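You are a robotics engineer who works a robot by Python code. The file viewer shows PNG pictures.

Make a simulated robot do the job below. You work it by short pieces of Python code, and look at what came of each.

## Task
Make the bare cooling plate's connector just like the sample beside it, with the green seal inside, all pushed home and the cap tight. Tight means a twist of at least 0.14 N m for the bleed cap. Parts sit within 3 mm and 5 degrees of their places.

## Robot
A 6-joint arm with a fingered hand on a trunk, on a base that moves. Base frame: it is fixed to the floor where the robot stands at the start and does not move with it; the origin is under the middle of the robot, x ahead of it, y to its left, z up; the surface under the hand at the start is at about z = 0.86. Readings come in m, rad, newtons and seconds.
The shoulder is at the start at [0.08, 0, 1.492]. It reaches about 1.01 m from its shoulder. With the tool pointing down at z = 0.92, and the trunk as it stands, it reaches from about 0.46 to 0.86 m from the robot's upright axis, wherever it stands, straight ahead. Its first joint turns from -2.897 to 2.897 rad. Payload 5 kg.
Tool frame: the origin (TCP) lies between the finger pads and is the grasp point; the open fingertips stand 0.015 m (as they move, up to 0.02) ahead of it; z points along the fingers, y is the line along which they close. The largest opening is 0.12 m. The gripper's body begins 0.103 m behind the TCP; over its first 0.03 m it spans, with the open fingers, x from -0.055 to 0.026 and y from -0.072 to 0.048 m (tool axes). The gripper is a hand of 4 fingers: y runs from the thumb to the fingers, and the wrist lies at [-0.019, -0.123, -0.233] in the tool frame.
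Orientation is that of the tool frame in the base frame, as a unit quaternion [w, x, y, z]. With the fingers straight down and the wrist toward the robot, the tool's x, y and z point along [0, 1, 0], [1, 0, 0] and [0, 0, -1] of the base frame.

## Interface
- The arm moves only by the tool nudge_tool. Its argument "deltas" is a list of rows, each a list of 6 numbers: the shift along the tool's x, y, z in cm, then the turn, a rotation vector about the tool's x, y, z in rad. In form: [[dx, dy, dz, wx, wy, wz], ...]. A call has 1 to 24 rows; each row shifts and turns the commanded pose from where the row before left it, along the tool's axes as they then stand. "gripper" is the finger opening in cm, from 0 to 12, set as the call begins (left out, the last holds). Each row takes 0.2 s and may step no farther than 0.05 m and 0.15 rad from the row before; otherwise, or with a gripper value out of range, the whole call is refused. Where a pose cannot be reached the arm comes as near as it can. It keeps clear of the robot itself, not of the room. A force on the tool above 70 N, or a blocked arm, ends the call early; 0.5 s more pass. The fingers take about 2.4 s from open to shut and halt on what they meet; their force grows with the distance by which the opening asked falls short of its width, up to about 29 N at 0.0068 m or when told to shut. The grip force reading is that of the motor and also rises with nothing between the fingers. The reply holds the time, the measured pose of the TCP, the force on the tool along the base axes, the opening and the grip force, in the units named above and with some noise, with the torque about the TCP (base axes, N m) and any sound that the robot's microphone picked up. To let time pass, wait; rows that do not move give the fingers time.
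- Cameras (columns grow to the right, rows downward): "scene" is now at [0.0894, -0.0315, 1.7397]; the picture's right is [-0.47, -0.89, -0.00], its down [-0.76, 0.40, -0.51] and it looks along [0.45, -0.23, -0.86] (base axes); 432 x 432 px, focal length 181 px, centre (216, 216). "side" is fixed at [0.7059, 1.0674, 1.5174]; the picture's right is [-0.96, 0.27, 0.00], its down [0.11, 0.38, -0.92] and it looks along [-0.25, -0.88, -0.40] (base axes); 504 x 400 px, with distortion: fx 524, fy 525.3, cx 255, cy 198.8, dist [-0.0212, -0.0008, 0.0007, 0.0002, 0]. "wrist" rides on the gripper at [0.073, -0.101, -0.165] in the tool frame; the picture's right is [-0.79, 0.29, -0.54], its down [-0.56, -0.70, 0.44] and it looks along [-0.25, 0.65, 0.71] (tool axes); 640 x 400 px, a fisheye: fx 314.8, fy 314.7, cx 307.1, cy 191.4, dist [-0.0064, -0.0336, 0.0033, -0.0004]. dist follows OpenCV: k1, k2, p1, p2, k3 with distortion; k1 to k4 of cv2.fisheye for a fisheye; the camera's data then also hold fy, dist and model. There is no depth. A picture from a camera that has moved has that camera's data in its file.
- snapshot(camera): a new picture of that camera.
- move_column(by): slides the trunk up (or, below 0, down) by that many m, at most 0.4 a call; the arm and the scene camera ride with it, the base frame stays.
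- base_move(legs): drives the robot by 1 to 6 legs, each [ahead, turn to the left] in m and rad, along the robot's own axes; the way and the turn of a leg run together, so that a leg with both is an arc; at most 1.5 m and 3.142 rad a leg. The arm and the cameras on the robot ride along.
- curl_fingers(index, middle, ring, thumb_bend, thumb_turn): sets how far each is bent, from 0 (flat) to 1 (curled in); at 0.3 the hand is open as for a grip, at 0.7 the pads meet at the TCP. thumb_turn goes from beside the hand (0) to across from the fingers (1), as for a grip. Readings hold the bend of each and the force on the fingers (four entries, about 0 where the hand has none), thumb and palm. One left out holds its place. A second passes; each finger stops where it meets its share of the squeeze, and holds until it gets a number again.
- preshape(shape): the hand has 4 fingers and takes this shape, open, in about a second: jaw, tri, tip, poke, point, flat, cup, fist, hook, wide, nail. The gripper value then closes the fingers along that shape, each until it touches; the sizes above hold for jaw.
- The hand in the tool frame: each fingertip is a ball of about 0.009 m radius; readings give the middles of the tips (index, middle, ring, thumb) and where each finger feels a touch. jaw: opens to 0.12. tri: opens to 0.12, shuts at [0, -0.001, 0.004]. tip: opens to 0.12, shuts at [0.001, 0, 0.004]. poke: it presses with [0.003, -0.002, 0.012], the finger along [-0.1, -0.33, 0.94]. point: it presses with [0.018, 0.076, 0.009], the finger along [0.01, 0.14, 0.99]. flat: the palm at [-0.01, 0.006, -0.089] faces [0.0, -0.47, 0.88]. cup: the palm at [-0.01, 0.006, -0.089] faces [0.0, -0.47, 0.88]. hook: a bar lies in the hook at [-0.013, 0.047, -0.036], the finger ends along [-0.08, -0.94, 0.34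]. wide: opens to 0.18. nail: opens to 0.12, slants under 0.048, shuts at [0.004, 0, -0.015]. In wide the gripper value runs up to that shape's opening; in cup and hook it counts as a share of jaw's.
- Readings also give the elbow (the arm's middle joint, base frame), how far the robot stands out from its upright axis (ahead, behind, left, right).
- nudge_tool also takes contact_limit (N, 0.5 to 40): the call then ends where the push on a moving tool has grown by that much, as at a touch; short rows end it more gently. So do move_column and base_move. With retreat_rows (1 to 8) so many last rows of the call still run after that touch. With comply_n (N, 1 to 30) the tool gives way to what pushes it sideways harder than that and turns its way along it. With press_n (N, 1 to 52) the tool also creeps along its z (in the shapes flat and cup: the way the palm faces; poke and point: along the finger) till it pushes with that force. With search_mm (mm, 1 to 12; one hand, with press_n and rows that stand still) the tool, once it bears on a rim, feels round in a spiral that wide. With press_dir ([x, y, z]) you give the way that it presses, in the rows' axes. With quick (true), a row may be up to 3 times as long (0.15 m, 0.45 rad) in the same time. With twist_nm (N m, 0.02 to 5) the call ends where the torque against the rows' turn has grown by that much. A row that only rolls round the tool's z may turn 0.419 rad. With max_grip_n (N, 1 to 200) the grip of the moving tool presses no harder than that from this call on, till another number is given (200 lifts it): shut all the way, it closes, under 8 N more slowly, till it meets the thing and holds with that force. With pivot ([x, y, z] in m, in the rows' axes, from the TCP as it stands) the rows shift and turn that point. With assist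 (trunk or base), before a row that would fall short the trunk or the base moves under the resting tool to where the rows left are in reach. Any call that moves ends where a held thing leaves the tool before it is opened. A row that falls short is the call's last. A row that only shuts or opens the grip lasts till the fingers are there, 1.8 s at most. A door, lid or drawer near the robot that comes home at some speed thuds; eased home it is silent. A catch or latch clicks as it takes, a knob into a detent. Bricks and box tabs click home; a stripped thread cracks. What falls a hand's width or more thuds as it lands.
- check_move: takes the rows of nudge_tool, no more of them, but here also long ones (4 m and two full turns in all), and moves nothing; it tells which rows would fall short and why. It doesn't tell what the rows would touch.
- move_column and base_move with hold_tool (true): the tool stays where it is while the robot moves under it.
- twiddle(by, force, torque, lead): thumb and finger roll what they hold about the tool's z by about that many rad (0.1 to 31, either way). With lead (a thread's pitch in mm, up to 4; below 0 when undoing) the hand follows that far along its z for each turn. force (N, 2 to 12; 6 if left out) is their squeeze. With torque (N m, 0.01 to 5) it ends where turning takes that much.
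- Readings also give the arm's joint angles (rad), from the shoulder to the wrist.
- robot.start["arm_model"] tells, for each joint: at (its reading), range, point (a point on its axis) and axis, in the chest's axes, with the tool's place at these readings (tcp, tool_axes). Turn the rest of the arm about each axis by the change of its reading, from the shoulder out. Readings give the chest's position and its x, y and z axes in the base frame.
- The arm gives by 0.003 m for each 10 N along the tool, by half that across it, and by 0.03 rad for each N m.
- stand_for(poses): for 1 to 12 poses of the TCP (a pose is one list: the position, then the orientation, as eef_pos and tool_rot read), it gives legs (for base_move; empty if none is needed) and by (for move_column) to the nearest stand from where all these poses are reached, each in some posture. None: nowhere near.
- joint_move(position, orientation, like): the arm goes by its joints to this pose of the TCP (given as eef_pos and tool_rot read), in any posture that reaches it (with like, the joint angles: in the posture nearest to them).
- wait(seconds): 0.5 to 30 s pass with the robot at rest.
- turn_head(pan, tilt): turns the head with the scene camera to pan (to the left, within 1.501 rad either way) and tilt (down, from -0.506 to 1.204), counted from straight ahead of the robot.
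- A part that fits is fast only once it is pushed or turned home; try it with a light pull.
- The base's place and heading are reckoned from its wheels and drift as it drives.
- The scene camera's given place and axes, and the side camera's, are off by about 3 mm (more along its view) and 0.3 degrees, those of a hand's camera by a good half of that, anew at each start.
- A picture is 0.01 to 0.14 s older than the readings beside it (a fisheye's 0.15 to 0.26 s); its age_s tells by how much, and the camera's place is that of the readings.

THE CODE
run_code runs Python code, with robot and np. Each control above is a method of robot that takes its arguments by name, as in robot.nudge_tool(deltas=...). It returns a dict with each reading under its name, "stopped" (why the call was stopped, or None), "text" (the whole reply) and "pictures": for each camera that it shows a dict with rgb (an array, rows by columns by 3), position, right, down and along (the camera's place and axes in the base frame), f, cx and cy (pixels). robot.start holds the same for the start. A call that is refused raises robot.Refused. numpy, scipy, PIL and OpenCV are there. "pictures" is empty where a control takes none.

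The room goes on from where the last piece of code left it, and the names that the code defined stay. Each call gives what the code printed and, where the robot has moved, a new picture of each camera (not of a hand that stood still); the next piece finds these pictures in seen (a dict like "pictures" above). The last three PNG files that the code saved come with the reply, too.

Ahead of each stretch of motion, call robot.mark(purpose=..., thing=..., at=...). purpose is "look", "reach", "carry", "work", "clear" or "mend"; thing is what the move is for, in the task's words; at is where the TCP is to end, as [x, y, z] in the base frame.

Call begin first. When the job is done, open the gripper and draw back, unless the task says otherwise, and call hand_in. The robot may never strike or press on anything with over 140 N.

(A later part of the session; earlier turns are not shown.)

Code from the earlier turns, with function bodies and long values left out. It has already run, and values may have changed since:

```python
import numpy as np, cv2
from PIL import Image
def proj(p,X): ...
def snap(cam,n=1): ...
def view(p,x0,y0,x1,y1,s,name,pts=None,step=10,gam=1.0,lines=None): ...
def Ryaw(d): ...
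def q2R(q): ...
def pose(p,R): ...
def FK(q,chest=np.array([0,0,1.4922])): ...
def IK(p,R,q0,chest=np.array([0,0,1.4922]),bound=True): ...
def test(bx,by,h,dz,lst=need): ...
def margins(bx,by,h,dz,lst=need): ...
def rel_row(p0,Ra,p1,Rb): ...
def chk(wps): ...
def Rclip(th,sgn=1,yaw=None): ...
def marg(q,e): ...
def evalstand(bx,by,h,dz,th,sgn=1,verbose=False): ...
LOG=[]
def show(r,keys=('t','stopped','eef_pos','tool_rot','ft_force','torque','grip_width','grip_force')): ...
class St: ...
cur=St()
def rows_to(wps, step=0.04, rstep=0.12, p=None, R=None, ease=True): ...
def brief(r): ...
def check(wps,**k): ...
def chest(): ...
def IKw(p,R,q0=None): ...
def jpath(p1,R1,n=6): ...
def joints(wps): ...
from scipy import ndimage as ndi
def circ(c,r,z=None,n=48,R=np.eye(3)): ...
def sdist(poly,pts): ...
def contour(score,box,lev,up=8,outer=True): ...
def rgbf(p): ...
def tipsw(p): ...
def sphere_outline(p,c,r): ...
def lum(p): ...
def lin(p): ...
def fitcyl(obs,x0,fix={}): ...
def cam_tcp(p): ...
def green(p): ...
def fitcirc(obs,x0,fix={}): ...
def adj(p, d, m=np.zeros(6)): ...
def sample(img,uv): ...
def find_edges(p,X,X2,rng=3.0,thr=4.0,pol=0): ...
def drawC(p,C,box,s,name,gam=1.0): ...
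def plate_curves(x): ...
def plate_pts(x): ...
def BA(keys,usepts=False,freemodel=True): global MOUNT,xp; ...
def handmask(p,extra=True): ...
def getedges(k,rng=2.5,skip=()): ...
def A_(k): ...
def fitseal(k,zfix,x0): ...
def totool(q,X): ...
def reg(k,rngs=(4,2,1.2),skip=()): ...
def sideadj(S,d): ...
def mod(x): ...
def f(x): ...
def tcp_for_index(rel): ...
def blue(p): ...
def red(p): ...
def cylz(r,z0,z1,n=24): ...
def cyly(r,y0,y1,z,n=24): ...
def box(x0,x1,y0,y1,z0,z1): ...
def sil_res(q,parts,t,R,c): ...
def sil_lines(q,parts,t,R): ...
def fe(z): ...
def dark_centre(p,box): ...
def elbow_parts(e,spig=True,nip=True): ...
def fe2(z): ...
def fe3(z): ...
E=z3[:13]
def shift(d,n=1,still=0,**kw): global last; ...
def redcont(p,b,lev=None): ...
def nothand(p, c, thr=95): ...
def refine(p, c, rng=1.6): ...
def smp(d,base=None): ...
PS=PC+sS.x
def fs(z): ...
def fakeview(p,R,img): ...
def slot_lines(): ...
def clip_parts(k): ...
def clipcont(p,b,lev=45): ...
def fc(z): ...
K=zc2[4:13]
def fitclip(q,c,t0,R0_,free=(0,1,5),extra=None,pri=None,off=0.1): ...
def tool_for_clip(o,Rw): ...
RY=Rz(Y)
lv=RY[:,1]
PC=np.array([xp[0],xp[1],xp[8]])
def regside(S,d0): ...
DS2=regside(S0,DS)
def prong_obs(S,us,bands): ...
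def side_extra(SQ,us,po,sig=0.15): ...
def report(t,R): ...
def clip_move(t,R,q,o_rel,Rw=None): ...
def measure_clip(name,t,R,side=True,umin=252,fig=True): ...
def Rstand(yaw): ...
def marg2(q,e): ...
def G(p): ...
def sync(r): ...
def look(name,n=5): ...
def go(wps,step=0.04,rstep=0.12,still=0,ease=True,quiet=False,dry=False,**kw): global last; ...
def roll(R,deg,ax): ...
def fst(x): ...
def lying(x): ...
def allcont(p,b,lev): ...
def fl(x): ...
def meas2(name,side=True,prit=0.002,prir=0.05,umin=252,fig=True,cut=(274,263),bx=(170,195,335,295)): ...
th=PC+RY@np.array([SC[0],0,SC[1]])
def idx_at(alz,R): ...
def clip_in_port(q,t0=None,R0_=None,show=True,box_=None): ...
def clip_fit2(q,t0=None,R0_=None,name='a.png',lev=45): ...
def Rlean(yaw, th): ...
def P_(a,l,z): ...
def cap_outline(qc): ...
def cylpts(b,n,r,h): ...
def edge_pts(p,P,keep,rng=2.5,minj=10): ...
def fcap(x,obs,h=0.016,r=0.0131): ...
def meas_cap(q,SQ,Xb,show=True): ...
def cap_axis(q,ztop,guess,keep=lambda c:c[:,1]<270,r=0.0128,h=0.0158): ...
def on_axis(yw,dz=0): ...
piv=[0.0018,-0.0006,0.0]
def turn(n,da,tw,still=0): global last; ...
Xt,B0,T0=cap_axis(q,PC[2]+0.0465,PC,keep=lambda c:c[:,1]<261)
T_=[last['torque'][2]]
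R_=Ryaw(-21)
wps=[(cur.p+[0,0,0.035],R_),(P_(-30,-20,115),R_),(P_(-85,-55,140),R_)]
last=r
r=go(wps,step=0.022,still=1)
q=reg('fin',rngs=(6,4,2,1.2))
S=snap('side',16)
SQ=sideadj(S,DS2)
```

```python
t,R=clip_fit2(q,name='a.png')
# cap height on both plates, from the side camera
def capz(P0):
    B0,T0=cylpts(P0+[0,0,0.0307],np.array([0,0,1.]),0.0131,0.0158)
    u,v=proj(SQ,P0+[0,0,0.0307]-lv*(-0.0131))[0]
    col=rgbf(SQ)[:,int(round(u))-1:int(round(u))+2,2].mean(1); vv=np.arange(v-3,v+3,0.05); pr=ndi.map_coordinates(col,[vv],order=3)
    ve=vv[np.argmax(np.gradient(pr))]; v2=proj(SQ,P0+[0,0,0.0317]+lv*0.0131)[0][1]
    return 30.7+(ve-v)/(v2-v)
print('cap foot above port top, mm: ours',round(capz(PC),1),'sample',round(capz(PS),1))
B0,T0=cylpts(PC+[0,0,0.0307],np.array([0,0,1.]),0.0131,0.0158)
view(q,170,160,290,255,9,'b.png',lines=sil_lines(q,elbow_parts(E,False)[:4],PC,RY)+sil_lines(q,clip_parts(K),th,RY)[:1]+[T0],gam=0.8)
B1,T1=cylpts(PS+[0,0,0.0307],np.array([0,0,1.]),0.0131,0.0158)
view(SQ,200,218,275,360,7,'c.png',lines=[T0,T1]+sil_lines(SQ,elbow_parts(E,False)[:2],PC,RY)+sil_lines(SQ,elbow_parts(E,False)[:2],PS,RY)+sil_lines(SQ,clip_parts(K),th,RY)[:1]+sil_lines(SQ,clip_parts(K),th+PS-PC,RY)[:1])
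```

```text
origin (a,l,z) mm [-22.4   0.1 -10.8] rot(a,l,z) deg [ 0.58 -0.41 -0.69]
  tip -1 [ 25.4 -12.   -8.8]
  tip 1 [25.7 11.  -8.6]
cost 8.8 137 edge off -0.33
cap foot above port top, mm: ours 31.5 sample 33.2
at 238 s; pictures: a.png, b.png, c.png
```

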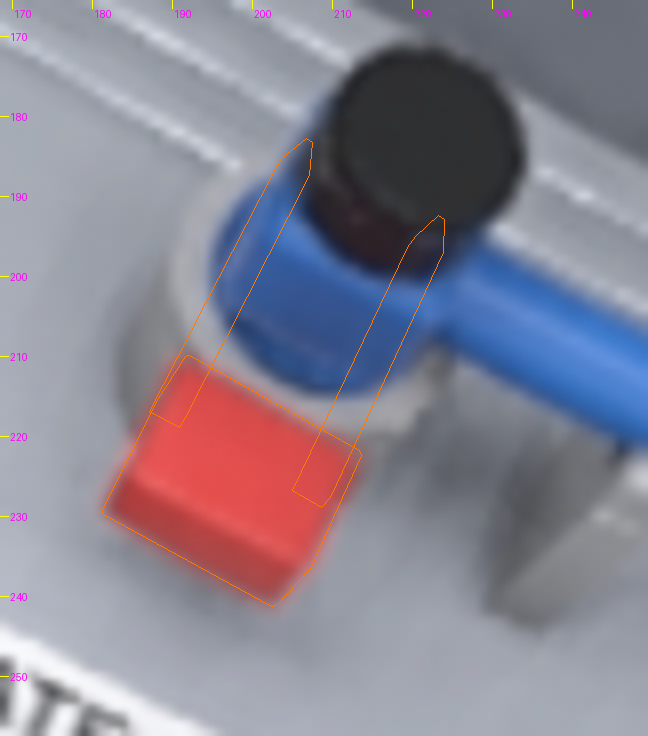

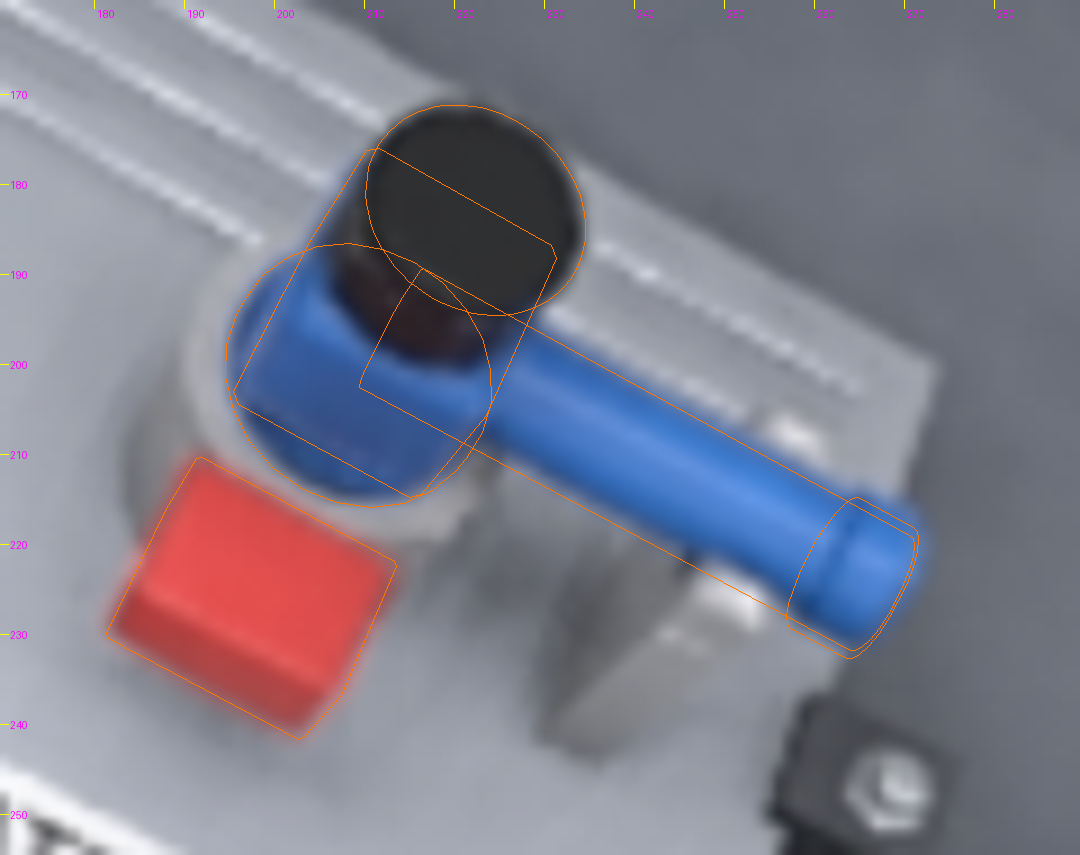

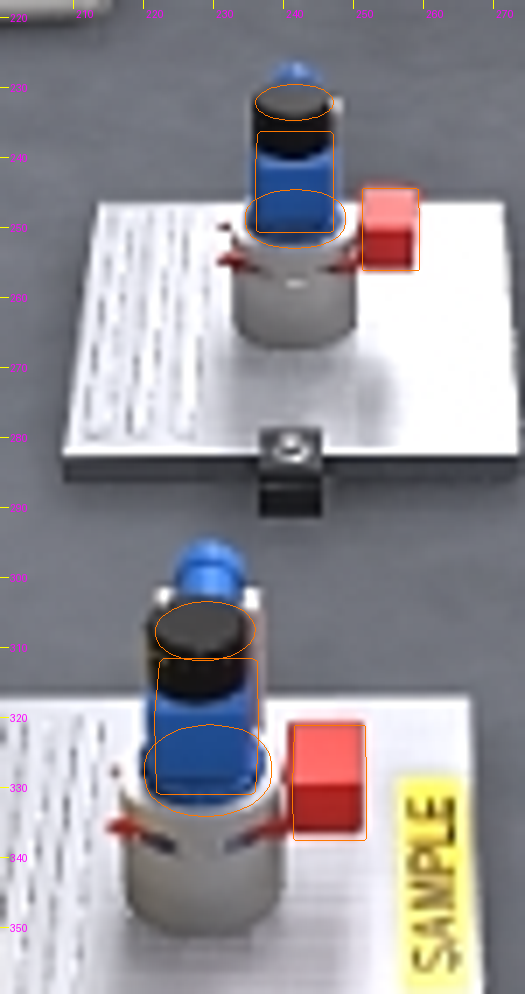

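Request:
hand_in()

```text
Handed in.
```

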